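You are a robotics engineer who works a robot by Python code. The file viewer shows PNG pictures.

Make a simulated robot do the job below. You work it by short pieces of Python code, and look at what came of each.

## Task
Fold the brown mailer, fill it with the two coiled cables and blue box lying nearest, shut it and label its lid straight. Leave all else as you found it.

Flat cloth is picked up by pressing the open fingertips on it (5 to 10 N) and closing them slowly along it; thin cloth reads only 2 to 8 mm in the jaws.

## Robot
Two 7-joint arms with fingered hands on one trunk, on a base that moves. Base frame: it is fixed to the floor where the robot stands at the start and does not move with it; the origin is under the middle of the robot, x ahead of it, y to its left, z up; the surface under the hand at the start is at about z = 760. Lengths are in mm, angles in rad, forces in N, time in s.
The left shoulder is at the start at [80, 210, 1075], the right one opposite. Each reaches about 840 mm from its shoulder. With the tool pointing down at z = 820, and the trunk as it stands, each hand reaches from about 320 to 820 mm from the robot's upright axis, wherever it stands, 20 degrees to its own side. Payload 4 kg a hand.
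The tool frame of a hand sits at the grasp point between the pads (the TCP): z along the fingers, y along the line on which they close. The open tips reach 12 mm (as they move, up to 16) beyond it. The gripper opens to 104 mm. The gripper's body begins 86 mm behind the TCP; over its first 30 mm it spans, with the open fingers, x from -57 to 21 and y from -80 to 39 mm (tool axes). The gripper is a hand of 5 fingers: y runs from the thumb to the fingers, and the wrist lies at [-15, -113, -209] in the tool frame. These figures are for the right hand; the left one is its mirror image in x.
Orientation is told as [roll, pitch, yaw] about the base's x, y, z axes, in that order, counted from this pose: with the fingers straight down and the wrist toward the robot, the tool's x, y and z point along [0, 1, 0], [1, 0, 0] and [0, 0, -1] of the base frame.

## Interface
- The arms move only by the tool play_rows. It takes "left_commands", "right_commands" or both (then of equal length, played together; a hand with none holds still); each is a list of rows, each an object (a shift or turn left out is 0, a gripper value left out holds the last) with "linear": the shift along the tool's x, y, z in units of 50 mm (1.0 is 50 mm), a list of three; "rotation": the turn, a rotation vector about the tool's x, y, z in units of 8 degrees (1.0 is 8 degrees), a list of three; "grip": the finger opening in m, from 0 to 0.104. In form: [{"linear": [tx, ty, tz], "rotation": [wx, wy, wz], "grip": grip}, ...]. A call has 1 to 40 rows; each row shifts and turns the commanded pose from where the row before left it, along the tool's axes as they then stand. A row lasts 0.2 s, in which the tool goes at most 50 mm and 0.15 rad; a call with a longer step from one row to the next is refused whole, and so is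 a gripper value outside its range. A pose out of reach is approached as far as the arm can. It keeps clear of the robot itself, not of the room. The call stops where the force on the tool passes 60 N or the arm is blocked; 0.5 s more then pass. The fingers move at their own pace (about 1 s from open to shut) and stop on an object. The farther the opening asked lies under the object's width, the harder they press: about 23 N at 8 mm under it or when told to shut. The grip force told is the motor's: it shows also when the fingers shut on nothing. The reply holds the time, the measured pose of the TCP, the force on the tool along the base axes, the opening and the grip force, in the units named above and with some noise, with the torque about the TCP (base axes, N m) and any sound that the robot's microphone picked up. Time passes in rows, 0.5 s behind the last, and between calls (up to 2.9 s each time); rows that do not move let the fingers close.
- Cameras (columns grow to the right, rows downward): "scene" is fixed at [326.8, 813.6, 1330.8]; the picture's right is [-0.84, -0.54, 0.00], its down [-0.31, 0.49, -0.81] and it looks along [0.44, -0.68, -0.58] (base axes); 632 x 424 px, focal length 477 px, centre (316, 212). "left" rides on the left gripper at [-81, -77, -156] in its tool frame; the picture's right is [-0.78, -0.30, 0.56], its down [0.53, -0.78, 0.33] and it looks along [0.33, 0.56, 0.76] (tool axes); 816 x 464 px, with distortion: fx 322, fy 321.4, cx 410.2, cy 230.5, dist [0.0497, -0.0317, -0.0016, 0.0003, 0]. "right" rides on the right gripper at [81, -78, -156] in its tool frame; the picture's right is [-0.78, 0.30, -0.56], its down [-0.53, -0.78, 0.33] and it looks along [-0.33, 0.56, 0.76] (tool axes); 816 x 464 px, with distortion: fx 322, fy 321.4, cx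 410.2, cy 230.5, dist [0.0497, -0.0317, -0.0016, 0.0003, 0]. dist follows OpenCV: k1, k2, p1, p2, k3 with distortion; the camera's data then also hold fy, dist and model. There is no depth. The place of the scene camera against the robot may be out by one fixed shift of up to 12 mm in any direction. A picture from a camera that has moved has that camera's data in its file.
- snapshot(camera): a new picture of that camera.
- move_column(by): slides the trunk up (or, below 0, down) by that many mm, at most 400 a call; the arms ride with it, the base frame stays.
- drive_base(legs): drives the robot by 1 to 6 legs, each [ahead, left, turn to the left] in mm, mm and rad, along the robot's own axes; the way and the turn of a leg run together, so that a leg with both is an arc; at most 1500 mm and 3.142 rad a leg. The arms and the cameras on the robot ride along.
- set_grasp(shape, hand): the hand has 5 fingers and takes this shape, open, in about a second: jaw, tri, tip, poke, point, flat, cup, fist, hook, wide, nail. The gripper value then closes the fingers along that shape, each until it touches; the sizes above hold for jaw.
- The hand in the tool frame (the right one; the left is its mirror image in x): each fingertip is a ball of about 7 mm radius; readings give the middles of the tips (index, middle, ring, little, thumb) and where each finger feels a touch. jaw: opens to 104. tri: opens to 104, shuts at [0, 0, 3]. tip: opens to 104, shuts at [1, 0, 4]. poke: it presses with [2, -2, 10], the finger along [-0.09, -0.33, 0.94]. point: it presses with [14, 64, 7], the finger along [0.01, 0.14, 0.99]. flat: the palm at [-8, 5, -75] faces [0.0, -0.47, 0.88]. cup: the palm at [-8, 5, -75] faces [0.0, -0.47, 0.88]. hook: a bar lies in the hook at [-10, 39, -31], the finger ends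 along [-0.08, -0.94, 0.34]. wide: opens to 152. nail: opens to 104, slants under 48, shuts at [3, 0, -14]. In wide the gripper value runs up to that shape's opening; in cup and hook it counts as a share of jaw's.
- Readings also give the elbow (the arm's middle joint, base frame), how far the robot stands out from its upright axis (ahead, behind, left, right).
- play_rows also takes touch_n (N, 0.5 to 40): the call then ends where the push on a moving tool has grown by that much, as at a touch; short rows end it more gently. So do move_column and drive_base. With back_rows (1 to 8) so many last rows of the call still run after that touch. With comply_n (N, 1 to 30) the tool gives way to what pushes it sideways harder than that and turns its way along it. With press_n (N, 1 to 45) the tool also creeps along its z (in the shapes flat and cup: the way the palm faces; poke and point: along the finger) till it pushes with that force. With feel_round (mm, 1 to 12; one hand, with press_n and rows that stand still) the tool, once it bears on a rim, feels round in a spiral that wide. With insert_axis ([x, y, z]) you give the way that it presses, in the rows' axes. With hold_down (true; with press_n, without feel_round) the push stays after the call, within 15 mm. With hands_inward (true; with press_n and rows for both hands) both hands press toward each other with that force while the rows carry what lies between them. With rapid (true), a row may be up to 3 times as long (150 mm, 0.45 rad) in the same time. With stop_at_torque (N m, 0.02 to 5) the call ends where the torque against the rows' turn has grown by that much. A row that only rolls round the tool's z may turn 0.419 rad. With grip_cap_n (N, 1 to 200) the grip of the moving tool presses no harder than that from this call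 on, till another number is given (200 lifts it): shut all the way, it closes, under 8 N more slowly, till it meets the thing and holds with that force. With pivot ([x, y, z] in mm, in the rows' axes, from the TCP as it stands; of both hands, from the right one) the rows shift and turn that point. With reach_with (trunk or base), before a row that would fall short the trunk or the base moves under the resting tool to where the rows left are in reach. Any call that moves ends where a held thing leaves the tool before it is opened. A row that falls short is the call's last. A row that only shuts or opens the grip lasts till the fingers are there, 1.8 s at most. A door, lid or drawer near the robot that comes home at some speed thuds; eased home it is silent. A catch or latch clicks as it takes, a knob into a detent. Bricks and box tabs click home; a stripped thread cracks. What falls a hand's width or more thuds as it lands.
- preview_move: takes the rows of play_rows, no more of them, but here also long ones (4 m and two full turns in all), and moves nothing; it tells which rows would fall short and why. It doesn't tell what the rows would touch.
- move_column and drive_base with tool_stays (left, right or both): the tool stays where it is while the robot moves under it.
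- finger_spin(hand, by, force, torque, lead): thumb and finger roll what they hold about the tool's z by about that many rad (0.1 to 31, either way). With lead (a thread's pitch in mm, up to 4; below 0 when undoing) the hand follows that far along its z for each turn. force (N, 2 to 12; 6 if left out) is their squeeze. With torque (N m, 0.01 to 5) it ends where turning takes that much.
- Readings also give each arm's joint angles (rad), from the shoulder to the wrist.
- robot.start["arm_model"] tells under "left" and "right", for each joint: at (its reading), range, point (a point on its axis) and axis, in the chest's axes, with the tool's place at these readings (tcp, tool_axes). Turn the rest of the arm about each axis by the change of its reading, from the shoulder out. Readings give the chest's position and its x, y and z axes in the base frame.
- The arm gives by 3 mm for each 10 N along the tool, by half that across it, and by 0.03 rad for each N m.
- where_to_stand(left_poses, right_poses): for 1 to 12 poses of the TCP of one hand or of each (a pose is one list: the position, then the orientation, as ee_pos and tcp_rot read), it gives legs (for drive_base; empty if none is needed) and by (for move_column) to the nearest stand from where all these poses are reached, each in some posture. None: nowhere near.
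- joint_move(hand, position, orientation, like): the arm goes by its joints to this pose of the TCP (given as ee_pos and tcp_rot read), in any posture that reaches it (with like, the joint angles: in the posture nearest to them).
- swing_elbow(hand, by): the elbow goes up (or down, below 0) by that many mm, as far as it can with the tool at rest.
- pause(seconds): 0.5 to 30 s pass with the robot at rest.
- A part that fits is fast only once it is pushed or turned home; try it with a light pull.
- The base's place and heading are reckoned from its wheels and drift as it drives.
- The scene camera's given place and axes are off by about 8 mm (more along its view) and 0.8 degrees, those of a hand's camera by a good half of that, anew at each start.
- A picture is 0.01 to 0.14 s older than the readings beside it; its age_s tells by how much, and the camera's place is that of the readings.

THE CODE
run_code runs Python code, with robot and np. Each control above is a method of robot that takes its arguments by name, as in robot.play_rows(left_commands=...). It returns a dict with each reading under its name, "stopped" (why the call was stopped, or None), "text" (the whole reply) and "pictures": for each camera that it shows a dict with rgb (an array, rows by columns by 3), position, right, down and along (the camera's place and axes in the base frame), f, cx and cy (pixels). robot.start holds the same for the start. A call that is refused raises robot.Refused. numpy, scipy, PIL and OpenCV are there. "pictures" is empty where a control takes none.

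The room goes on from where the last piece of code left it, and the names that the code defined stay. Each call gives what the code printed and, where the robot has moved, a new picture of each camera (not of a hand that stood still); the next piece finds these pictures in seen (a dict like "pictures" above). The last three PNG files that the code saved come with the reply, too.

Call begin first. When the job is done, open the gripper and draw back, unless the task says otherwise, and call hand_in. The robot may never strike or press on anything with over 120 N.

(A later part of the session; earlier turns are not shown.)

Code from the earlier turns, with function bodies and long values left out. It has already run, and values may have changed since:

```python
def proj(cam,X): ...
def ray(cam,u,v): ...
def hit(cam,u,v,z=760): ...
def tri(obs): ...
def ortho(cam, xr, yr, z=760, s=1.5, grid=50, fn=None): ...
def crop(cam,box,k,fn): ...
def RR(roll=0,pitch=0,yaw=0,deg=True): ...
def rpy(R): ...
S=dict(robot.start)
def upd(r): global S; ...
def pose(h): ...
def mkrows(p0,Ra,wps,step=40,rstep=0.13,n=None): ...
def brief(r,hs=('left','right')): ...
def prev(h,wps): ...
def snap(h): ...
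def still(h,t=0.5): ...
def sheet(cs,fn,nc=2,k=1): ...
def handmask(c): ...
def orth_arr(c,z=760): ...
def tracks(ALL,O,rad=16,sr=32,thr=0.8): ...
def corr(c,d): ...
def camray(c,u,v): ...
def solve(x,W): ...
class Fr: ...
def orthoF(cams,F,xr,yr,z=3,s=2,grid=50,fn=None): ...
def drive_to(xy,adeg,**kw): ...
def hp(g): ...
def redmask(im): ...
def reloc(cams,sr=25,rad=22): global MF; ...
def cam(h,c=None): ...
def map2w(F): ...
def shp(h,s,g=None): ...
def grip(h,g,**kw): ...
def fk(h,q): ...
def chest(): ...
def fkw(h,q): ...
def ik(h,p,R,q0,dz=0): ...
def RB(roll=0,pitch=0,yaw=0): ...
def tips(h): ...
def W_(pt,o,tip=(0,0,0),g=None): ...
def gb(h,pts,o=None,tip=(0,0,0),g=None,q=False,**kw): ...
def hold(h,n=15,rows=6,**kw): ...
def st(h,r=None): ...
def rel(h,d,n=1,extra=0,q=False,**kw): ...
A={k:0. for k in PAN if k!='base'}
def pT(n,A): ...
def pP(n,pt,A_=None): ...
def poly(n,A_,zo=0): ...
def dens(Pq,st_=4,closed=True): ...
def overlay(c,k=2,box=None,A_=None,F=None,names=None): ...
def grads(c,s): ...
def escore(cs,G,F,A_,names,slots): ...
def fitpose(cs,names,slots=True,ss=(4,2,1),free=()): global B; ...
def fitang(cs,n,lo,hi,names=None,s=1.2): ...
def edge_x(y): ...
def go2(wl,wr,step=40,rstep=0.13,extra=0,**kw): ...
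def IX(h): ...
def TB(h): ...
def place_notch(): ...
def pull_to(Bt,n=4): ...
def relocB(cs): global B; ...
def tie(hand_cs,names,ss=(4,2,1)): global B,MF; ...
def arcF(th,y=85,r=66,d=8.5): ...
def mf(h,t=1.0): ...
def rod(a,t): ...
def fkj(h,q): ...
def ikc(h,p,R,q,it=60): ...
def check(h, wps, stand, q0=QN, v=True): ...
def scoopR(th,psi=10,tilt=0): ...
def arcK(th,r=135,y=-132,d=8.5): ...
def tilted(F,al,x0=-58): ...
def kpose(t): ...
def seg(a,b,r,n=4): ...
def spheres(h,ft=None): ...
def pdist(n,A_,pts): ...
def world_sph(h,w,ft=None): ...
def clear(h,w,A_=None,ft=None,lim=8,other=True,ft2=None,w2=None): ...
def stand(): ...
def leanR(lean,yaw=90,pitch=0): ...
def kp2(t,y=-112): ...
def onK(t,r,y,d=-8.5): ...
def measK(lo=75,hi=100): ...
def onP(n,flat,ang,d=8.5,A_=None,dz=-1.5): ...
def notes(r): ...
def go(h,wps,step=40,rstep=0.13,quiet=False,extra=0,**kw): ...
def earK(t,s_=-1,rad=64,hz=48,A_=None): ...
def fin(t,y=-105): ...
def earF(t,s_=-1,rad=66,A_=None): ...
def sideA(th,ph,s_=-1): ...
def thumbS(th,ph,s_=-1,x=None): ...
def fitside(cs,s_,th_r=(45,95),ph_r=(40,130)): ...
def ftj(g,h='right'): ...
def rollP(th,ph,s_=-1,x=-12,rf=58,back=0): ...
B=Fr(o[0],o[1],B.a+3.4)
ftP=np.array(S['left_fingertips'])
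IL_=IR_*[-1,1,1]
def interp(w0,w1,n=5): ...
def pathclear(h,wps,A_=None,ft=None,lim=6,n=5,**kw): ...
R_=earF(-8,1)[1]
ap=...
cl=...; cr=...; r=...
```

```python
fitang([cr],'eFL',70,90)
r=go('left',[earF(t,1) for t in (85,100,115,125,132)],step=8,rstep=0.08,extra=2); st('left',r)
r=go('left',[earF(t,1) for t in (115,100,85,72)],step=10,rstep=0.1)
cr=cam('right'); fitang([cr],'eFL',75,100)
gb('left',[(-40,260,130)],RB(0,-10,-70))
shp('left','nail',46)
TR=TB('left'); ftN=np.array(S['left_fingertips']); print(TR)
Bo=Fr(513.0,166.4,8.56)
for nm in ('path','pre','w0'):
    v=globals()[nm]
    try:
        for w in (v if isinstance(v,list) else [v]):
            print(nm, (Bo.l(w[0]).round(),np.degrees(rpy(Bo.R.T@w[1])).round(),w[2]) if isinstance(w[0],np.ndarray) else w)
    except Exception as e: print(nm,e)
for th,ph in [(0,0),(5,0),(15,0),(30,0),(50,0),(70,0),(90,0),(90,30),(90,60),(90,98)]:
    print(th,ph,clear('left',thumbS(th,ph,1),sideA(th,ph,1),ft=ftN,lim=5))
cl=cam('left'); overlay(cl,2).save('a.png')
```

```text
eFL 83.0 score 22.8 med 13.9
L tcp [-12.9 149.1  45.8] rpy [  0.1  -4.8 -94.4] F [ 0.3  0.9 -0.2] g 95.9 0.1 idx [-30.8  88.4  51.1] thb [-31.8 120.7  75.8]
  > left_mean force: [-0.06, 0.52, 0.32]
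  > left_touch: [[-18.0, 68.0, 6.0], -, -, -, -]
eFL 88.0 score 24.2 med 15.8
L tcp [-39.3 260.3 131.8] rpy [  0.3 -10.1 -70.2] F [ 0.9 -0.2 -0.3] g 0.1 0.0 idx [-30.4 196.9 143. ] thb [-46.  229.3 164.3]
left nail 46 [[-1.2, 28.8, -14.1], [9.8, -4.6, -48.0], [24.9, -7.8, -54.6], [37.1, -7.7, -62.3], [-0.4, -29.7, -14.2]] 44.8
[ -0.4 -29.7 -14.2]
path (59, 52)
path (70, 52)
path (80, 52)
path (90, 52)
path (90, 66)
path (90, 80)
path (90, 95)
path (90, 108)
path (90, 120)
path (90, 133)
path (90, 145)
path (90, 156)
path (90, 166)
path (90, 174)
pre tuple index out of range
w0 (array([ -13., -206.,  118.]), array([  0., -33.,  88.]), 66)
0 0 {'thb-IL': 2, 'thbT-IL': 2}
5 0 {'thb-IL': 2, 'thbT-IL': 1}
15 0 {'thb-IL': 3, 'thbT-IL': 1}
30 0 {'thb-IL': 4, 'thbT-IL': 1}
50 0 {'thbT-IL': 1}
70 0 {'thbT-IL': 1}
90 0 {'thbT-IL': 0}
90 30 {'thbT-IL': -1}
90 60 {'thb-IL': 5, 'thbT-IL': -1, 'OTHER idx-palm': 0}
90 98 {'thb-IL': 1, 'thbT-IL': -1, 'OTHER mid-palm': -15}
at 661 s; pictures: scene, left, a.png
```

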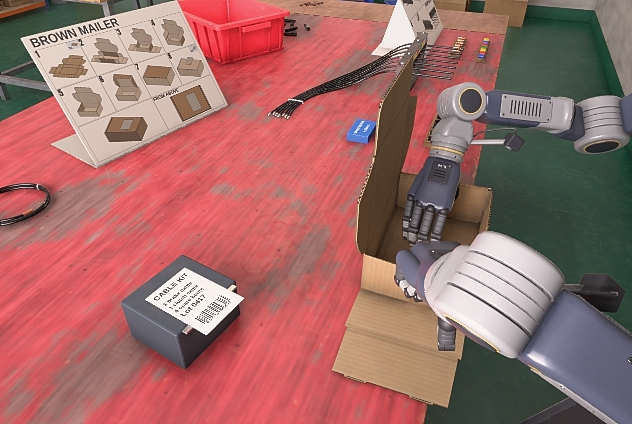

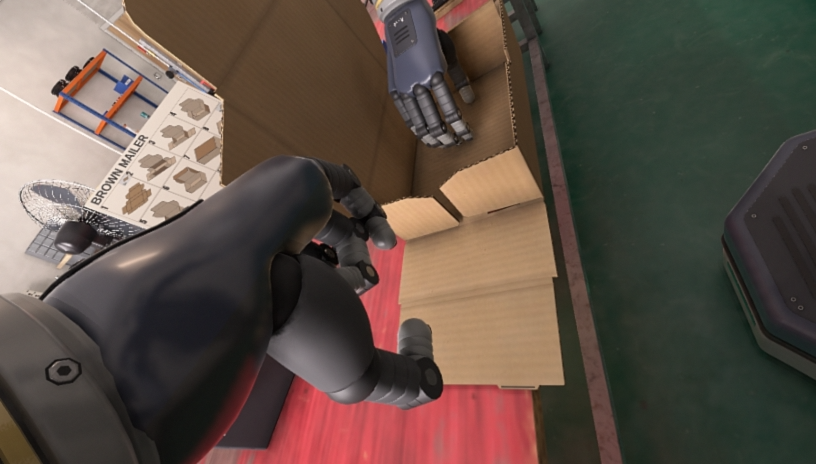

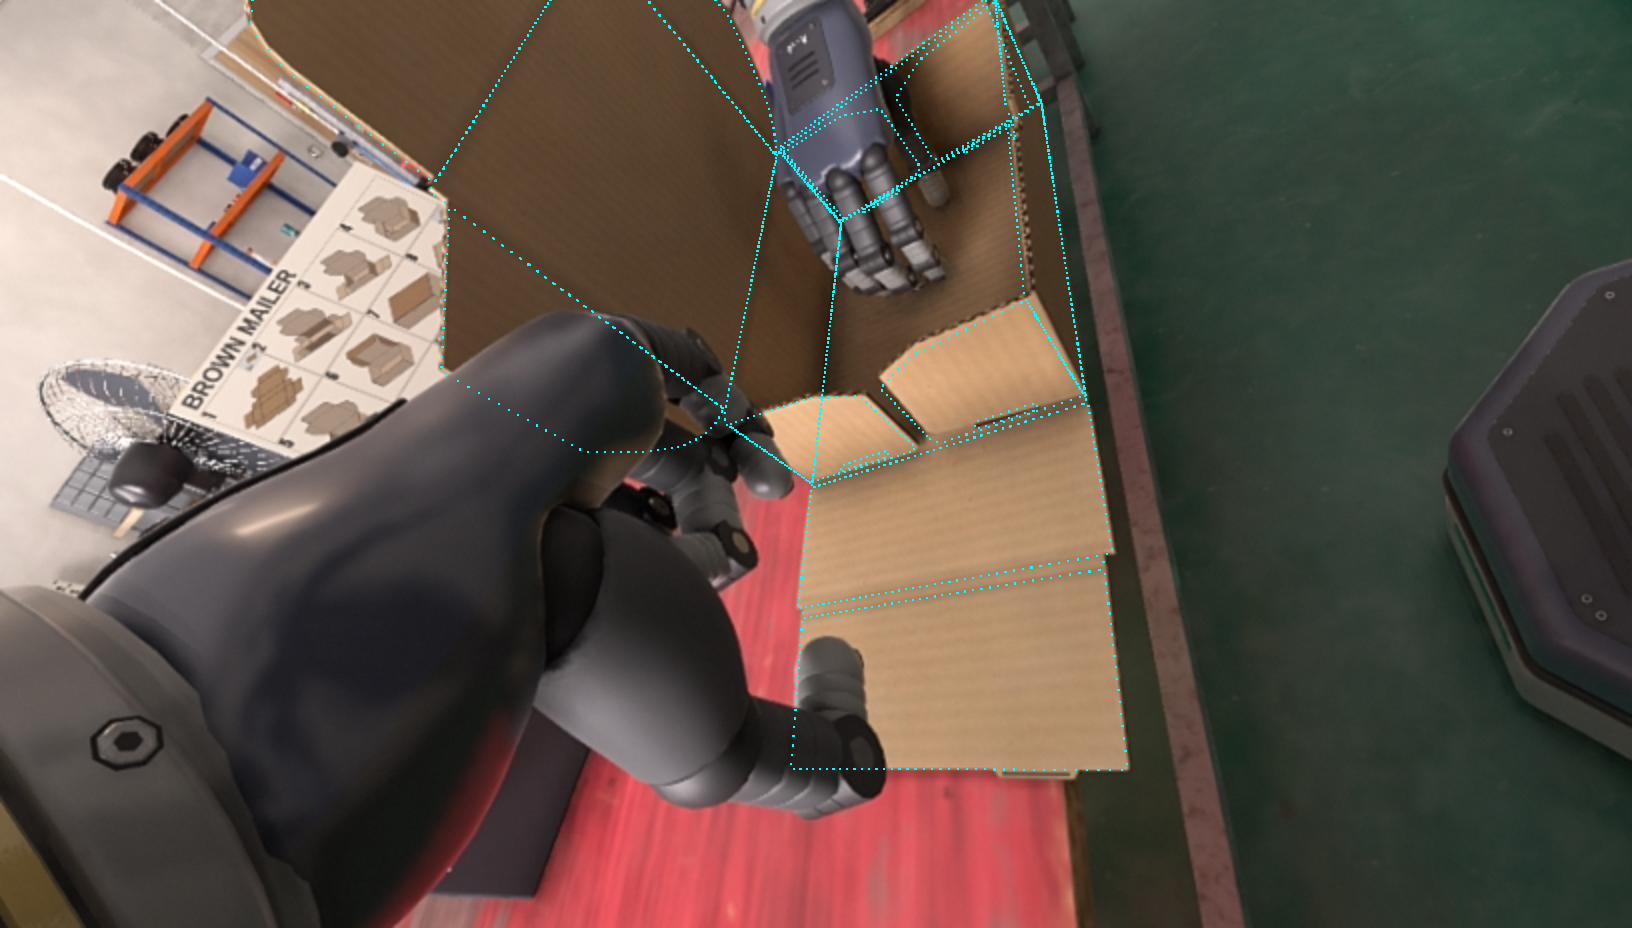

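```python
ftN24=ftN.copy(); ftN24[0,1]=18; ftN24[4,1]=-19
TR0=TR.copy(); TR=ftN24[4].copy()
for g,y,pit in [(60,-40,0),(20,-65,0),(20,-68,-5),(10,-70,-8),(10,-60,-8)]:
    w2=W_((-8,y,11),(0,pit,85)); f2=ftj(g)
    print(g,y,pit,{k:v for k,v in clear('right',w2,ft=f2,other=False).items() if 'base' not in k and 'table' not in k},[ {k:v for k,v in clear('left',thumbS(90,ph,1),sideA(90,ph,1),ft=ftN24,lim=5,w2=w2,ft2=f2).items() if 'OTHER' in k} for ph in (80,90,98)])
    print('    roll',[ {k:v for k,v in clear('left',rollP(90,ph,1),sideA(90,ph,1),ft=ftj(rollP(90,ph,1)[2],'left'),lim=5,w2=w2,ft2=f2).items() if 'OTHER' in k} for ph in (66,95,120,145)])
TR=TR0
check('left',[thumbS(a,b,1) for a,b in [(0,0),(15,0),(50,0),(90,0),(90,50),(90,98)]],stand(),q0=np.array(S['left_joint angles']));
```

```text
60 -40 0 {} [{'OTHER idx-palm': 0}, {'OTHER mid-palm': -4}, {'OTHER mid-idx': -8}]
    roll [{}, {}, {}, {}]
20 -65 0 {'thb-eFR': 3, 'thb-SR': 5, 'thb-bR': 1, 'thb-IR': -1} [{'OTHER idx-palm': 13}, {'OTHER idx-palm': 9}, {'OTHER idx-idx': 7}]
    roll [{}, {}, {}, {}]
20 -68 -5 {'thb-eFR': -6, 'thb-SR': -4, 'thb-bR': -9, 'thb-IR': -9} [{'OTHER idx-palm': 21}, {'OTHER idx-idx': 16}, {'OTHER idx-idx': 15}]
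    roll [{}, {}, {}, {}]
10 -70 -8 {'thb-eFR': -9, 'thb-SR': -9, 'thb-bR': -14, 'thb-IR': -14} [{}, {'OTHER idx-idx': 22}, {'OTHER idx-idx': 20}]
    roll [{}, {}, {}, {}]
10 -60 -8 {'thb-eFR': 1, 'thb-SR': 1, 'thb-bR': -6, 'thb-IR': -6} [{'OTHER idx-palm': 18}, {'OTHER idx-idx': 13}, {'OTHER idx-idx': 12}]
    roll [{}, {}, {}, {}]
  err 0 margin 0.53 [ 1.16  0.59 -1.01  1.2   1.68 -1.48 -1.55] elbow [-404.  379.  104.]
  err 0 margin 0.56 [ 1.17  0.75 -1.14  1.28  1.76 -1.45 -1.43] elbow [-392.  415.  132.]
  err 0 margin 0.60 [ 0.99  1.05 -1.23  1.38  1.86 -1.4  -1.19] elbow [-328.  453.  204.]
  err 0 margin 0.69 [ 0.71  1.25 -1.26  1.44  1.75 -1.32 -0.85] elbow [-250.  425.  258.]
  err 0 margin 0.69 [ 0.47  1.34 -1.37  1.38  1.59 -1.32 -0.64] elbow [-202.  376.  285.]
  err 0 margin 0.73 [ 0.39  1.26 -1.41  1.32  1.48 -1.28 -0.62] elbow [-197.  354.  263.]
at 661 s; pictures: none, as the robot has not moved
```

```python
TR=ftN24[4].copy()
LW=[(thumbS(90,ph,1,x=-45),ftN24) for ph in (60,80,98)]
LS=[world_sph('left',w,f) for w,f in LW]
res=[]
for g in (20,40):
  for yaw in (30,45,60,75,85):
    for x in (-8,5,18):
      for y in (-50,-58,-66):
        w2=W_((x,y,11),(0,0,yaw)); nm,P2,r2=world_sph('right',w2,ftj(g))
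        dw=min((pdist(n,A,P2)-r2).min() for n in ('F','K','lid','IR','bR','dR'))
        do=min((np.linalg.norm(P_[:,None]-P2[None],axis=-1)-r_[:,None]-r2[None]).min() for _,P_,r_ in LS)
        res.append((min(dw,do*0.6),round(dw),round(do),g,yaw,x,y))
TR=TR0
res.sort(reverse=True); 
for q in res[:10]: print(q)
```

```text
(np.float64(18.165916769136746), 22, 30, 20, 30, -8, -58)
(np.float64(18.165916769136746), 19, 30, 40, 30, -8, -58)
(np.float64(17.665040913278183), 18, 37, 40, 30, -8, -66)
(np.float64(17.665040913278183), 18, 37, 20, 30, -8, -66)
(np.float64(14.257765382367781), 22, 24, 20, 45, -8, -58)
(np.float64(14.257765382367781), 19, 24, 40, 45, -8, -58)
(np.float64(14.068539528400848), 22, 23, 20, 30, -8, -50)
(np.float64(14.068539528400848), 19, 23, 40, 30, -8, -50)
(np.float64(13.551262658470872), 14, 31, 20, 45, -8, -66)
(np.float64(11.874473393002638), 12, 33, 20, 30, 5, -66)
at 661 s; pictures: none, as the robot has not moved
```

```python
def lift(h,dz=10):
    p,R=pose(h); w=(p+[0,0,dz],R,None)
    for i in range(2):
        r=upd(robot.play_rows(**{h+'_commands':mkrows(*pose(h),[w],step=10)}))
        if not r['stopped']: break
    return r
prev('right',[W_((-8,-40,25),(0,0,85)),W_((-8,-60,22),(0,0,30))])
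lift('right',12)
gb('right',[(-8,-45,24)],RB(0,0,60),g=40,q=True)
gb('right',[(-8,-60,20)],RB(0,0,30),g=40)
gb('right',[(-8,-60,8)],RB(0,0,30),step=4,touch_n=4,q=True)
hold('right',22)
w00=thumbS(0,0,1)
def sh(w,d): return (w[0]+B.R@np.array(d,float),w[1],w[2])
ap=[sh(w00,(-10,32,60)),sh(w00,(-8,32,-5))]
pathclear('left',ap+[sh(w00,(-2,0,-5))],ft=ftN)
r=prev('left',ap+[sh(w00,(0,0,-5)),thumbS(15,0,1),thumbS(50,0,1)])
if 'every row' in r['text']:
    r=go('left',ap,step=25); st('left',r)
    cl=cam('left',still('left')); fitpose([cl,cam('right')],['base','F','K','SL','IL'],ss=(2,1)); overlay(cl,2).save('a.png')
```

```text
every row is in reach
right fingertips at the last pose, as now bent (base frame): [[527.0, 132.0, 769.0], [539.0, 120.0, 769.0], [551.0, 108.0, 773.0], [562.0, 99.0, 785.0], [476.0, 79.0, 770.0]]
R tcp [ -8.3 -58.7  20.5] rpy [-0.2 -0.2 30. ] F [ 0.2 -0.6 -0.3] g 39.0 0.1 idx [ 12.2 -40.   16.1] thb [-31.5 -72.6  17.4]
R tcp [ -7.5 -58.6  12.2] rpy [-0.1 -0.1 30.4] F [-1.8 -0.3 21.7] g 39.4 0.0 idx [ 12.9 -39.8   8.8] thb [-31.  -72.9   9.7]
  > right_mean force: [-0.8, -0.32, 18.5]
  > right_still pressing with: 22
  > right_touch: [[9.8, 28.1, 12.2], [-6.4, 25.7, 12.5], -, -, [4.3, -31.1, 12.0]]
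0 {}
1 {}
2 {'thb-IL': 3}
every row is in reach
left fingertips at the last pose, as now bent (base frame): [[427.0, 329.0, 891.0], [422.0, 372.0, 913.0], [436.0, 382.0, 920.0], [446.0, 389.0, 926.0], [408.0, 384.0, 875.0]]
L tcp [-64.3 279.6 -10.7] rpy [  0.5 -31.1 -70.2] F [ 0.4 -0.3  0.6] g 45.9 0.1 idx [-59.7 262.3  17.1] thb [-76.9 312.1 -14. ]
shift [-0.8  2.5] turn -0.17 Fr(499.3,168.4,11.53,763.0) {}
at 670 s; pictures: scene, right, left, a.png
```

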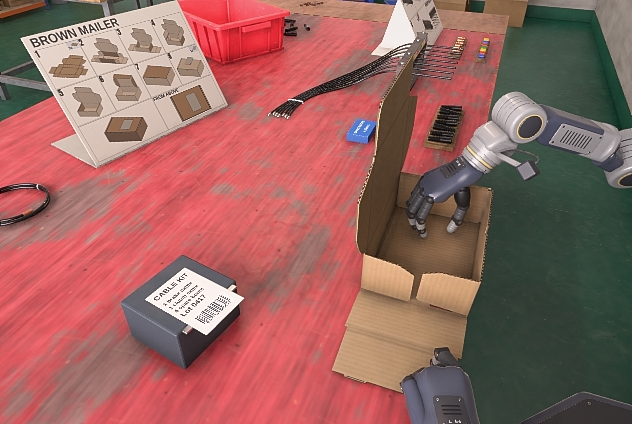

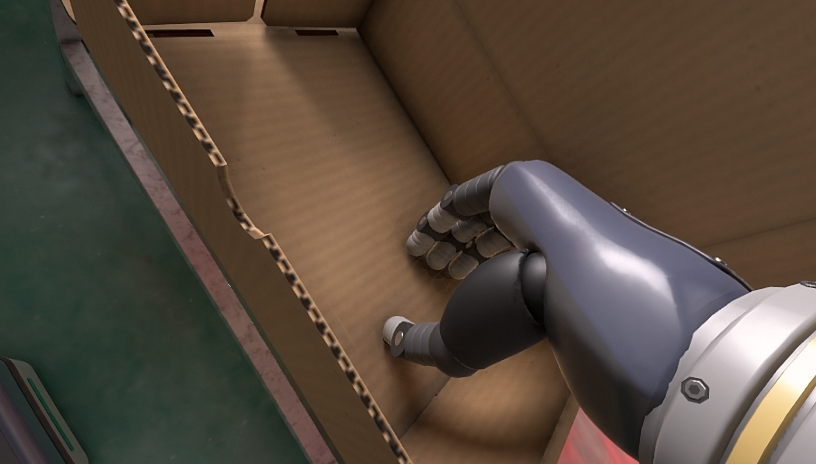

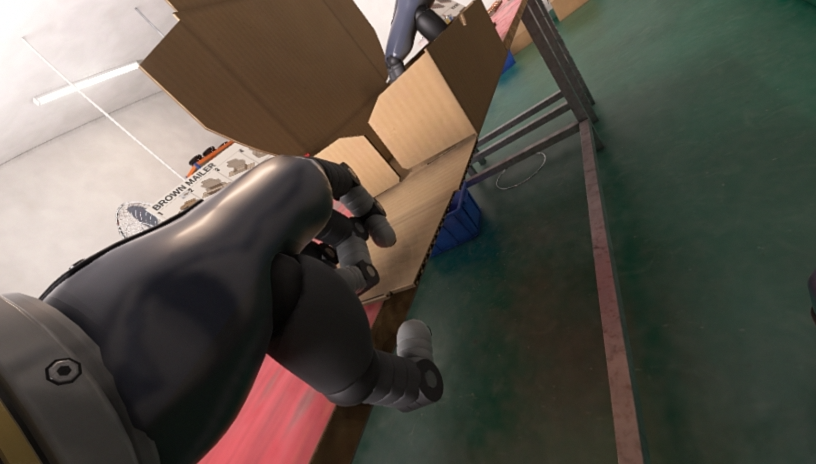

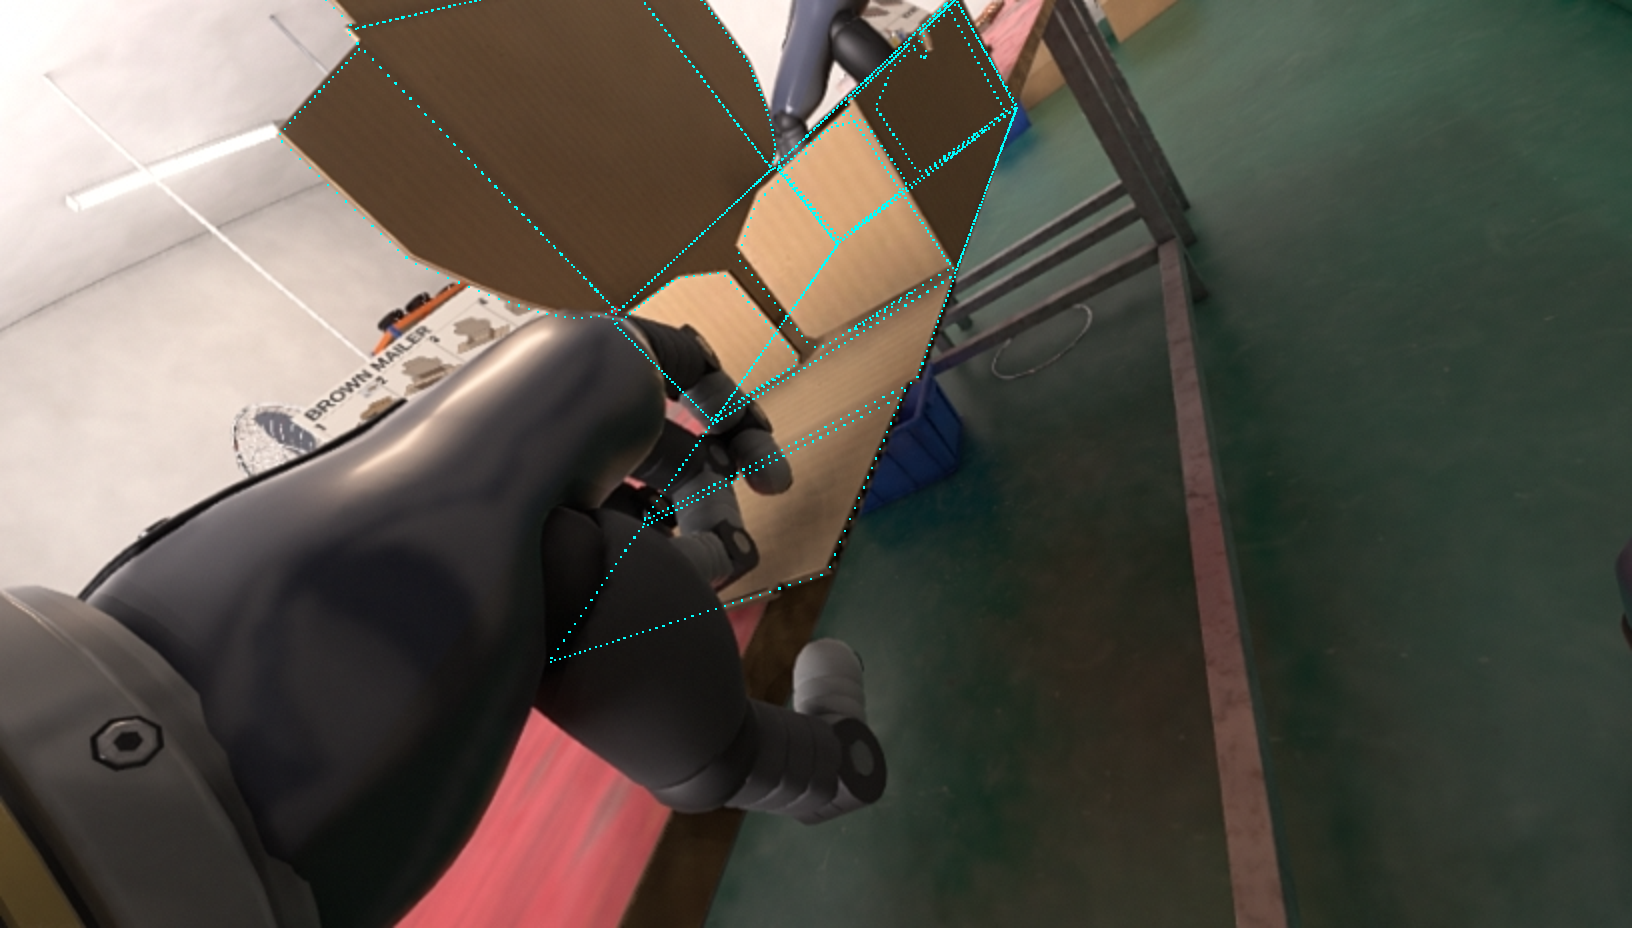

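```python
w00=thumbS(0,0,1)
r=go('left',[sh(w00,(-2,0,-5))],step=8); st('left',r)
r=go('left',[thumbS(t,0,1) for t in (0,4,8,15)],step=8,rstep=0.08); st('left',r)
cl=cam('left'); fitside([cl],1,(0,30),(0,12))
if A['SL']>9:
    r=go('left',[thumbS(t,0,1) for t in (22,30,40,50)],step=12,rstep=0.08); st('left',r)
    cl=cam('left'); fitside([cl],1,(30,70),(0,20))
overlay(cl,2).save('a.png')
```

```text
L tcp [-57.4 249.2  -9.1] rpy [ -0.2 -31.1 -70.1] F [-0.3  0.7 -0.1] g 45.9 0.1 idx [-52.6 232.   18.7] thb [-69.8 281.7 -12.4]
L tcp [-53.1 243.5  31.5] rpy [  0.  -26.4 -73.9] F [-0.8  0.3 -0.9] g 46.1 0.0 idx [-48.9 223.9  57.7] thb [-63.5 276.9  31.1]
  > left_touch: [-, -, -, -, [-1.6, -26.5, -19.5]]
side (np.float64(46.810417576420754), np.float64(12.0), np.float64(6.0))
L tcp [-41.  200.7 104.7] rpy [ -0.2 -17.  -82.1] F [-1.1  0.3 -0.5] g 45.6 0.1 idx [-39.  176.7 127.3] thb [-46.3 232.9 110.1]
  > left_touch: [-, -, -, -, [-1.3, -23.4, -17.0]]
side (np.float64(46.848769064673796), np.float64(44.0), np.float64(12.0))
at 676 s; pictures: scene, left, a.png
```

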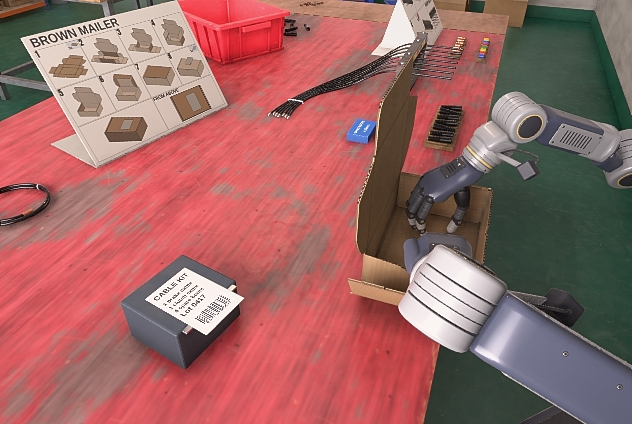

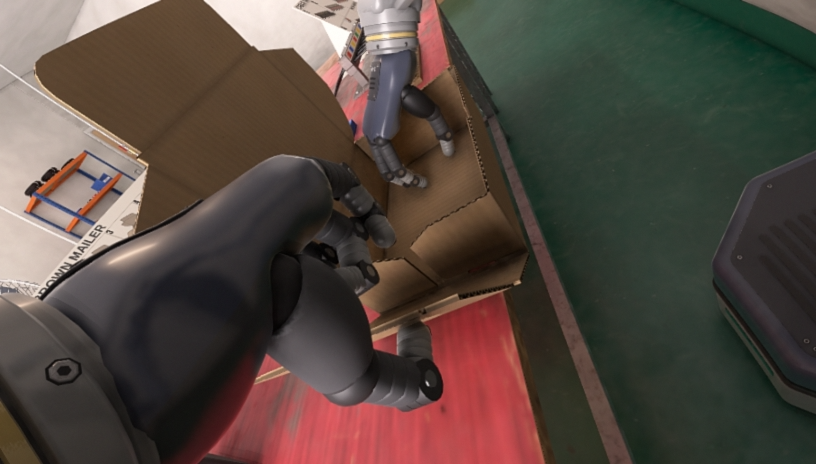

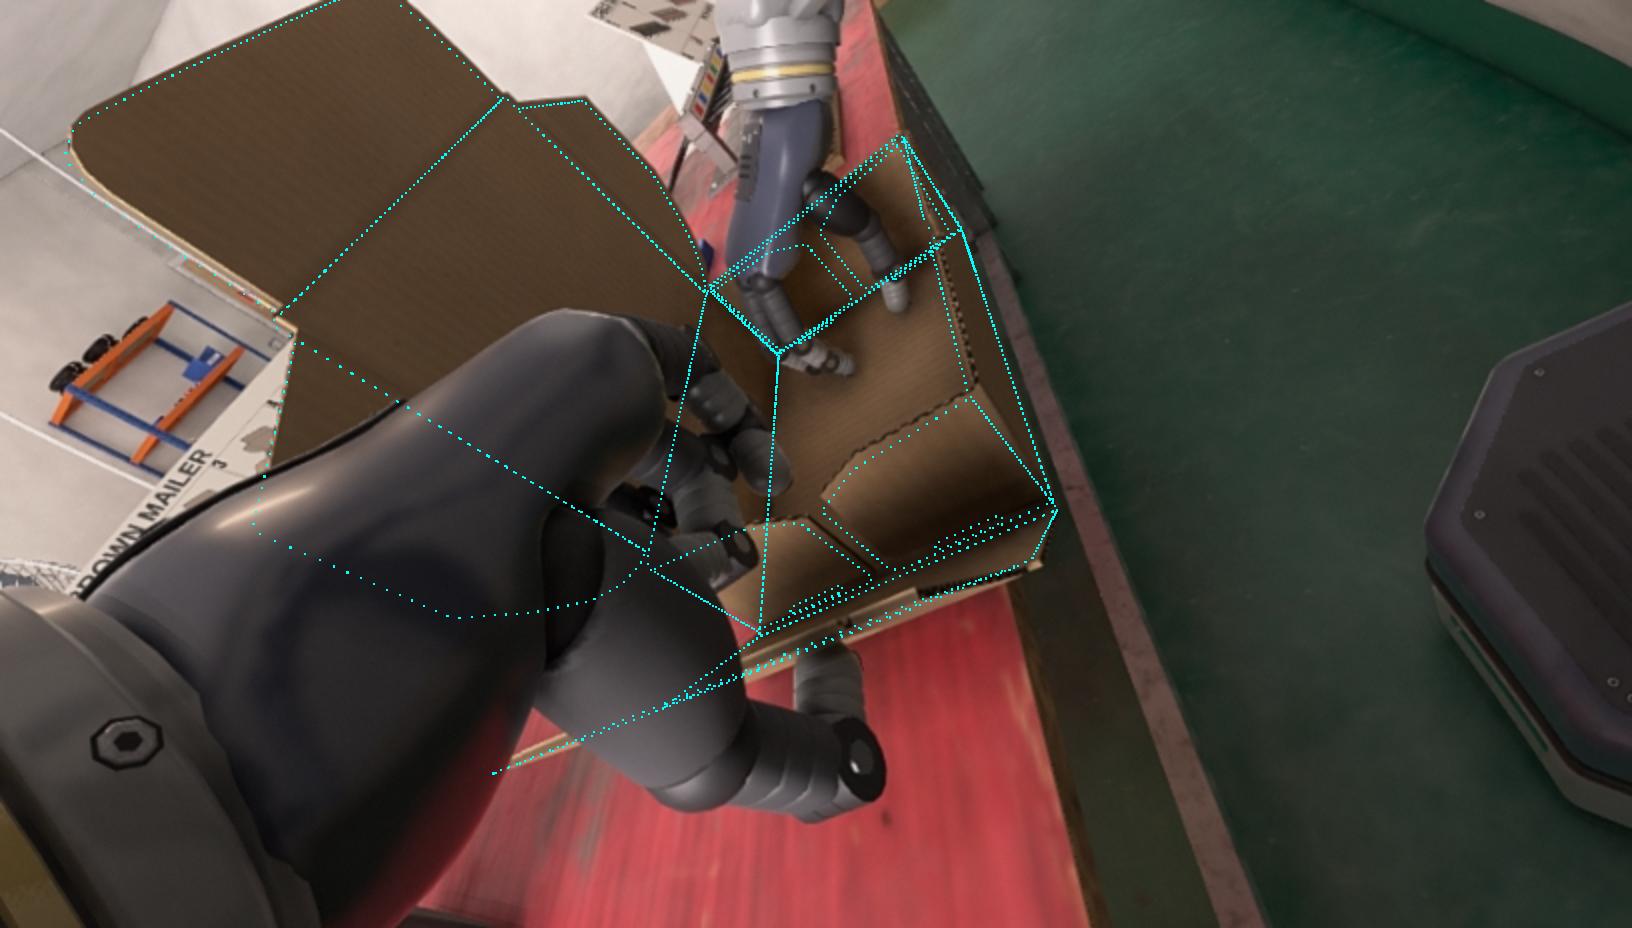

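```python
B=Fr(499.9,167.2,11.6)
r=grip('left',24); TR=TB('left'); ftN24=np.array(S['left_fingertips']); print(TR)
r=go('left',[thumbS(t,0,1,x=-45) for t in (56,65,75,85,92)],step=12,rstep=0.08); st('left',r)
r=go('left',[thumbS(90,p,1,x=-45) for p in (15,30,45)],step=12,rstep=0.08); st('left',r)
cl=cam('left'); cr=cam('right'); fitside([cl,cr],1,(70,95),(20,80))
for ph in (60,80,98): print(ph,clear('left',thumbS(90,ph,1,x=-45),sideA(90,ph,1),ft=ftN24,lim=5))
sheet([overlay(cl,1.5),overlay(cr,1.5)],'a.png',nc=1)
```

```text
[ -1.7 -23.8 -14.1]
L tcp [-41.6 104.5 139.6] rpy [  0.1  -4.2 -85.6] F [ 0.1  1.2 -0.6] g 23.4 0.1 idx [-42.   87.2 153.8] thb [-45.7 125.8 153.3]
  > left_touch: [-, -, -, -, [0.3, -13.1, -10.1]]
L tcp [-41.1  69.2 117.2] rpy [  0.1   8.4 -84.8] F [1.4 0.9 2.8] g 23.3 0.1 idx [-41.   49.2 127.3] thb [-44.7  87.  133.5]
  > left_touch: [-, -, -, -, [2.6, -14.4, -6.3]]
side (np.float64(72.11118154790009), np.float64(90.0), np.float64(50.0))
60 {'thbT-IL': -1}
80 {'thb-IL': 3, 'thbT-IL': -1}
98 {'thb-IL': 1, 'thbT-IL': -1}
at 682 s; pictures: scene, left, a.png
```

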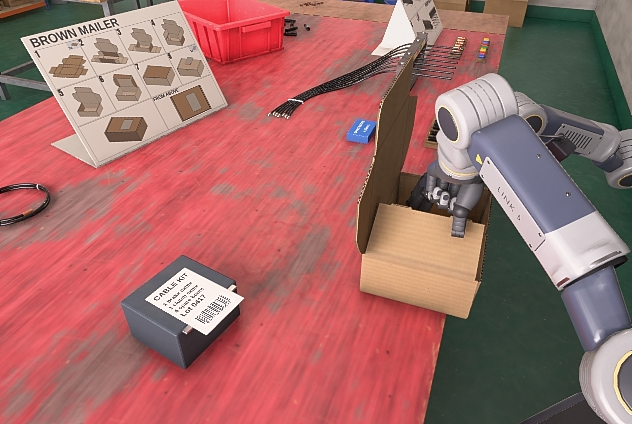

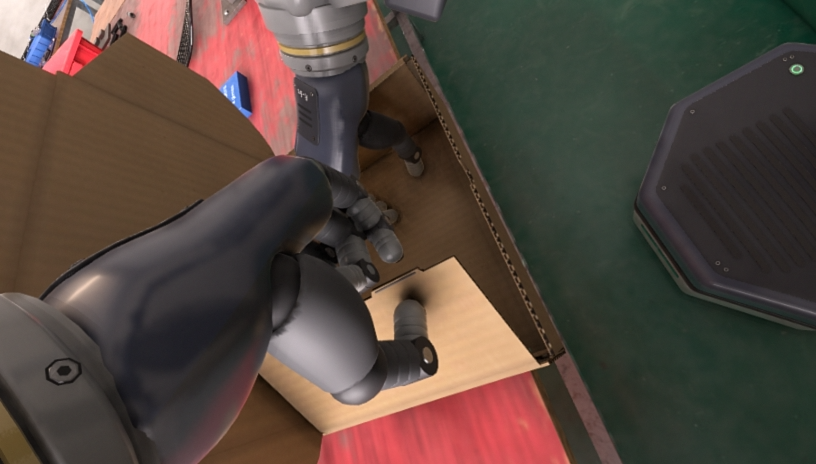

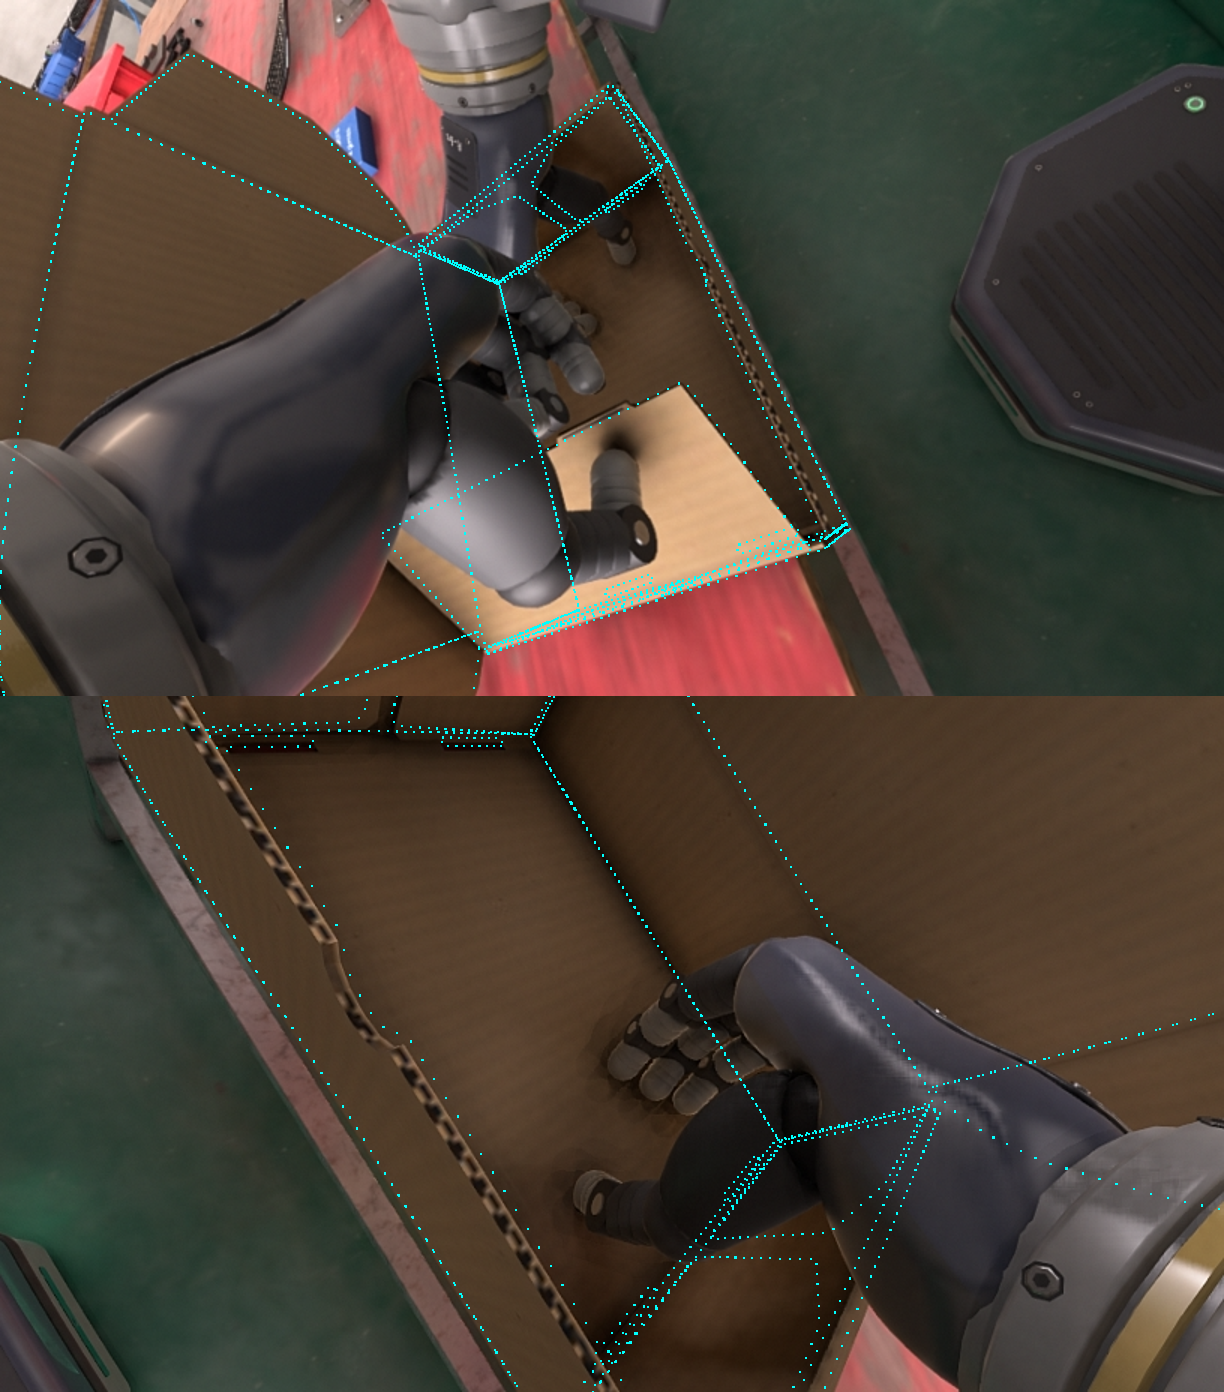

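```python
r=go('left',[thumbS(90,p,1,x=-45) for p in (58,70,80,90,98)],step=10,rstep=0.08,extra=1); st('left',r)
cl=cam('left'); fitside([cl],1,(84,95),(80,120))
r=go('left',[thumbS(90,80,1,x=-45),thumbS(90,60,1,x=-45),thumbS(80,50,1,x=-45),thumbS(68,48,1,x=-45),thumbS(56,46,1,x=-45),thumbS(48,44,1,x=-45)],step=15,rstep=0.1); st('left',r)
r=rel('left',[0,5,35],2)
cl=cam('left',still('left')); cs=cam('scene'); fitside([cl],1,(45,80),(35,75))
sheet([overlay(cl,1.5),overlay(cs,3,(250,130,560,380))],'a.png',nc=1)
```

```text
L tcp [-40.4  46.6  63.3] rpy [ -0.1  11.9 -84.9] F [ 0.4 -1.   1.4] g 22.9 0.0 idx [-40.2  26.   72.2] thb [-43.9  62.1  81.7]
  > left_touch: [-, -, -, -, [1.8, -13.2, -6.8]]
side (np.float64(36.61819080212843), np.float64(94.0), np.float64(95.0))
L tcp [-42.1 164.6 113.7] rpy [  0.   -4.4 -82.2] F [ 0.5 -0.   0.2] g 24.5 0.1 idx [-41.4 147.4 128. ] thb [-47.1 185.7 127. ]
L tcp [-41.2 169.9 149.3] rpy [  0.   -4.4 -82.2] F [0.3 0.3 0.5] g 24.5 0.1 idx [-40.5 152.7 163.6] thb [-46.2 191.  162.6]
side (np.float64(53.07030225133233), np.float64(53.0), np.float64(53.0))
at 689 s; pictures: scene, left, a.png
```

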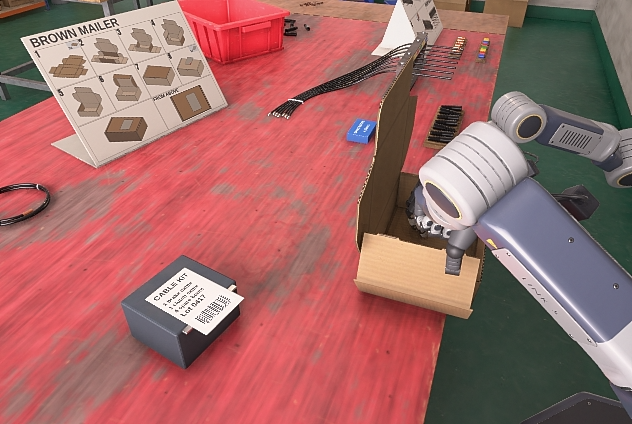

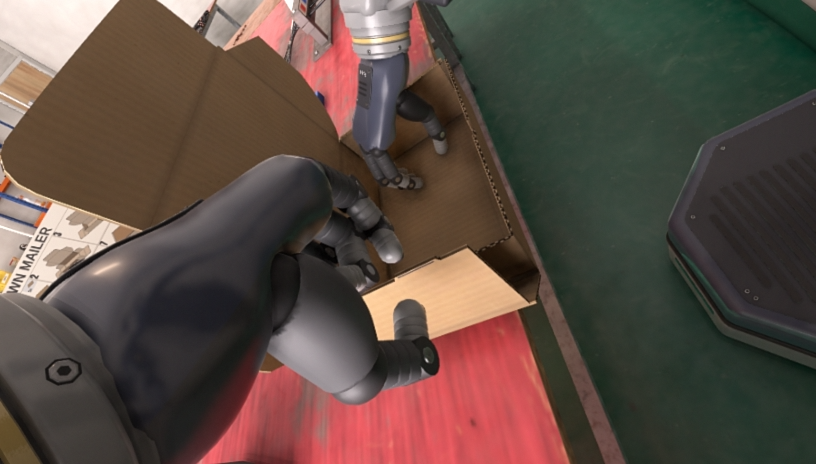

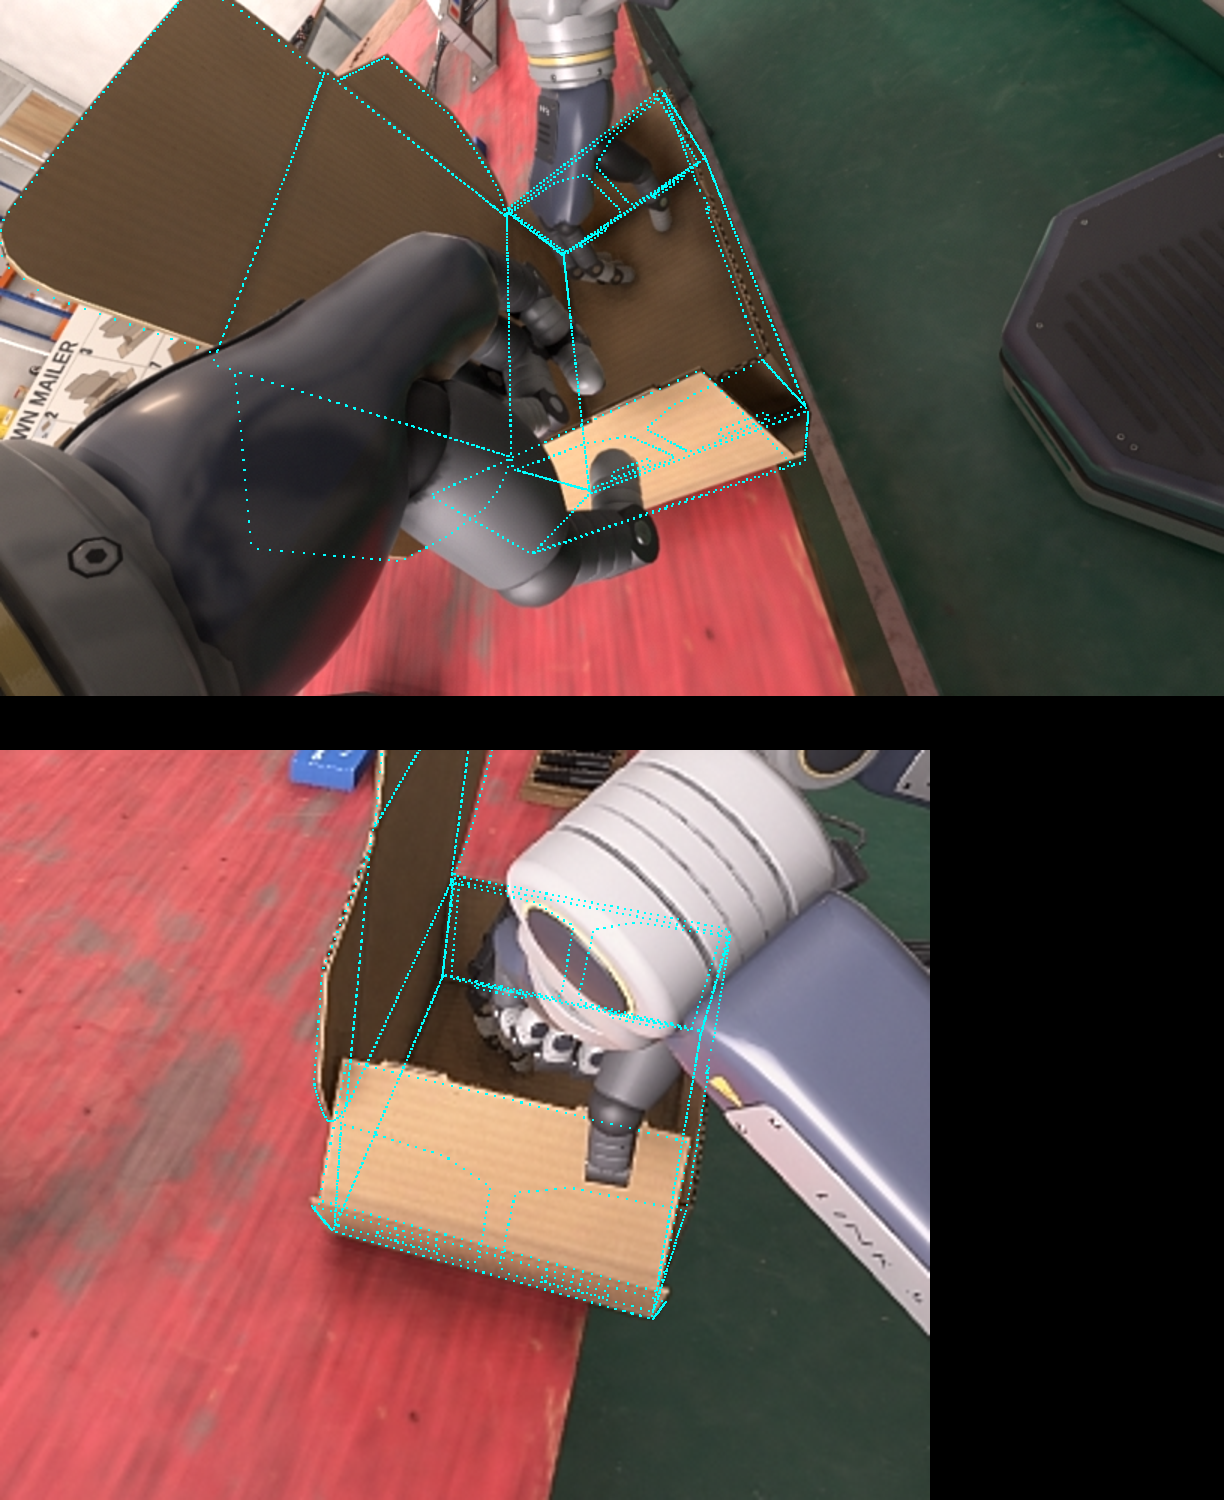

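```python
A.update(sideA(55,52,1))
gb('left',[(-20,205,165)],RB(0,-20,-88))
shp('left','jaw',66)
PATH=[(55,52),(68,52),(80,52),(90,52),(90,66),(90,80),(90,95),(90,108),(90,120),(90,133),(90,145),(90,156)]
w0=rollP(55,52,1,back=14)
pathclear('left',[w0],ft=ftj(66,'left'))
for th,ph in PATH:
    w=rollP(th,ph,1); print(th,ph,B.l(w[0]).round(),round(w[2]),clear('left',w,sideA(th,ph,1),ft=ftj(w[2],'left'),lim=4))
r=prev('left',[w0]+[rollP(a,b,1) for a,b in PATH])
```

```text
L tcp [-20.  204.4 165.3] rpy [  0.1 -20.3 -88.1] F [0.3 0.4 0.3] g 24.5 0.0 idx [-21.3 191.7 183.7] thb [-22.9 228.7 172.2]
left jaw 66 [[-5.4, 39.4, 4.0], [11.4, 41.4, 3.5], [27.5, 40.4, 1.1], [41.6, 39.5, -11.0], [0.4, -40.1, 3.3]] 66.4
0 {}
55 52 [-13. 201. 110.] 66 {'idx-IL': 3, 'idxT-IL': -1, 'midT-IL': 0, 'ringT-IL': 3}
68 52 [-13. 171. 115.] 66 {'idxT-IL': -1, 'midT-IL': -1, 'ringT-IL': 3}
80 52 [-13. 143. 114.] 66 {'idxT-IL': -1, 'midT-IL': -1, 'ringT-IL': 3}
90 52 [-13. 120. 108.] 66 {'idxT-IL': -1, 'midT-IL': -1, 'ringT-IL': 3}
90 66 [-13. 111.  98.] 66 {'idxT-IL': -1, 'midT-IL': -1, 'ringT-IL': 3}
90 80 [-13. 104.  85.] 66 {'thbT-eFL': 2, 'thbT-SL': 2, 'idxT-IL': -1, 'midT-IL': -1, 'ringT-IL': 3}
90 95 [-13. 101.  70.] 66 {'thbT-eFL': -1, 'thbT-SL': -1, 'idxT-IL': -1, 'midT-IL': -1, 'ringT-IL': 2}
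90 108 [-13. 102.  61.] 63 {'thbT-eFL': 0, 'thbT-SL': 0, 'idxT-IL': -1, 'midT-IL': -1, 'ringT-IL': 2}
90 120 [-13. 103.  53.] 57 {'thbT-eFL': 0, 'thbT-SL': 0, 'idxT-IL': -1, 'midT-IL': -1, 'ringT-IL': 2}
90 133 [-13. 105.  45.] 49 {'thbT-eFL': 0, 'thbT-SL': 0, 'idxT-IL': 0, 'midT-IL': -1, 'ringT-IL': 2}
90 145 [-13. 109.  38.] 40 {'thbT-eFL': 0, 'thbT-SL': 0, 'idxT-IL': 0, 'midT-IL': -1, 'ringT-IL': 1}
90 156 [-13. 113.  33.] 31 {'thbT-eFL': 0, 'thbT-SL': 0, 'idxT-IL': 0, 'midT-IL': -1, 'ringT-IL': 1}
every row is in reach
left fingertips at the last pose, as now bent (base frame): [[468.0, 236.0, 793.0], [485.0, 239.0, 793.0], [500.0, 243.0, 796.0], [514.0, 249.0, 808.0], [455.0, 315.0, 789.0]]
at 692 s; pictures: scene, left
```

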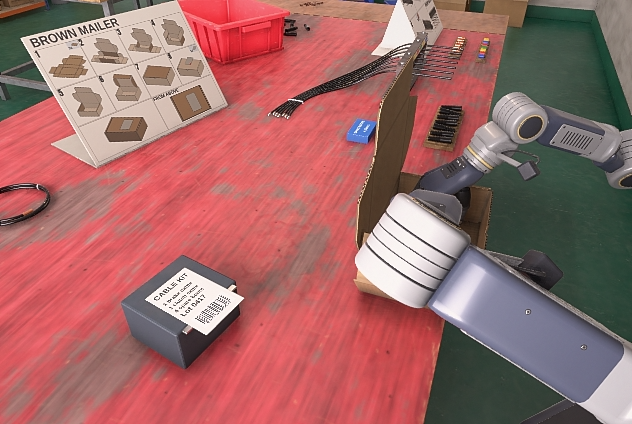

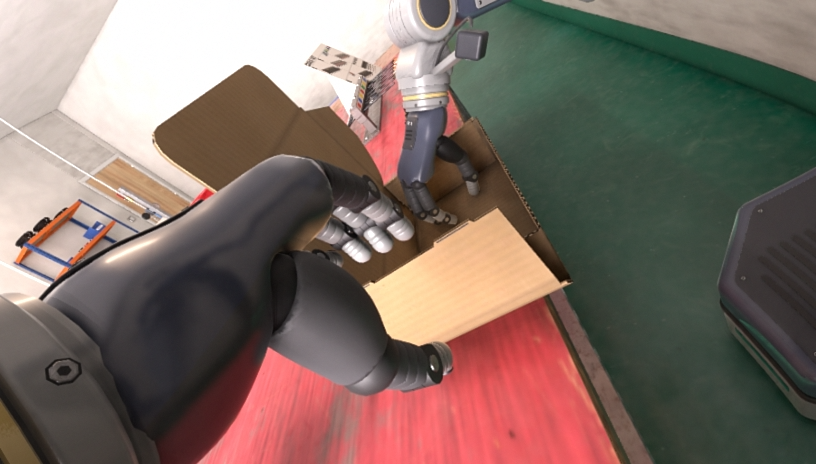

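```python
r=go('left',[w0],step=20); st('left',r)
r=go('left',[rollP(a,b,1) for a,b in PATH[:7]],step=10,rstep=0.08); st('left',r)
r=go('left',[rollP(a,b,1) for a,b in PATH[7:9]],step=6,rstep=0.06); st('left',r)
cl=cam('left'); cr=cam('right'); fitside([cl,cr],1,(80,97),(100,140))
sheet([overlay(cl,1.5),overlay(cr,1.5)],'a.png',nc=1)
```

```text
L tcp [-12.  215.3 113.6] rpy [  0.  -32.6 -88.1] F [-0.1  0.3  0.3] g 66.8 0.0 idx [-16.3 179.8 131.5] thb [-13.2 248.1  88.7]
L tcp [-13.9 100.9  71.3] rpy [ -0.3 -30.1 -87.4] F [0.1 0.7 1.9] g 67.7 0.1 idx [-17.7  64.6  87.7] thb [-15.5 135.3  47.7]
  > left_touch: [-, [12.5, 40.4, 13.0], -, -, [0.4, -36.5, 5.8]]
L tcp [-13.1 102.8  52.7] rpy [  0.4 -17.8 -88.4] F [-1.3  2.5  3.1] g 53.5 3.4 idx [-17.1  70.1  59. ] thb [-14.  134.9  38.7]
  > left_touch: [[-6.1, 28.8, 7.7], [13.0, 31.0, 10.0], [28.2, 25.3, 5.2], -, [0.1, -29.0, 5.4]]
side (np.float64(73.77723436996226), np.float64(92.0), np.float64(121.0))
at 699 s; pictures: scene, left, a.png
```

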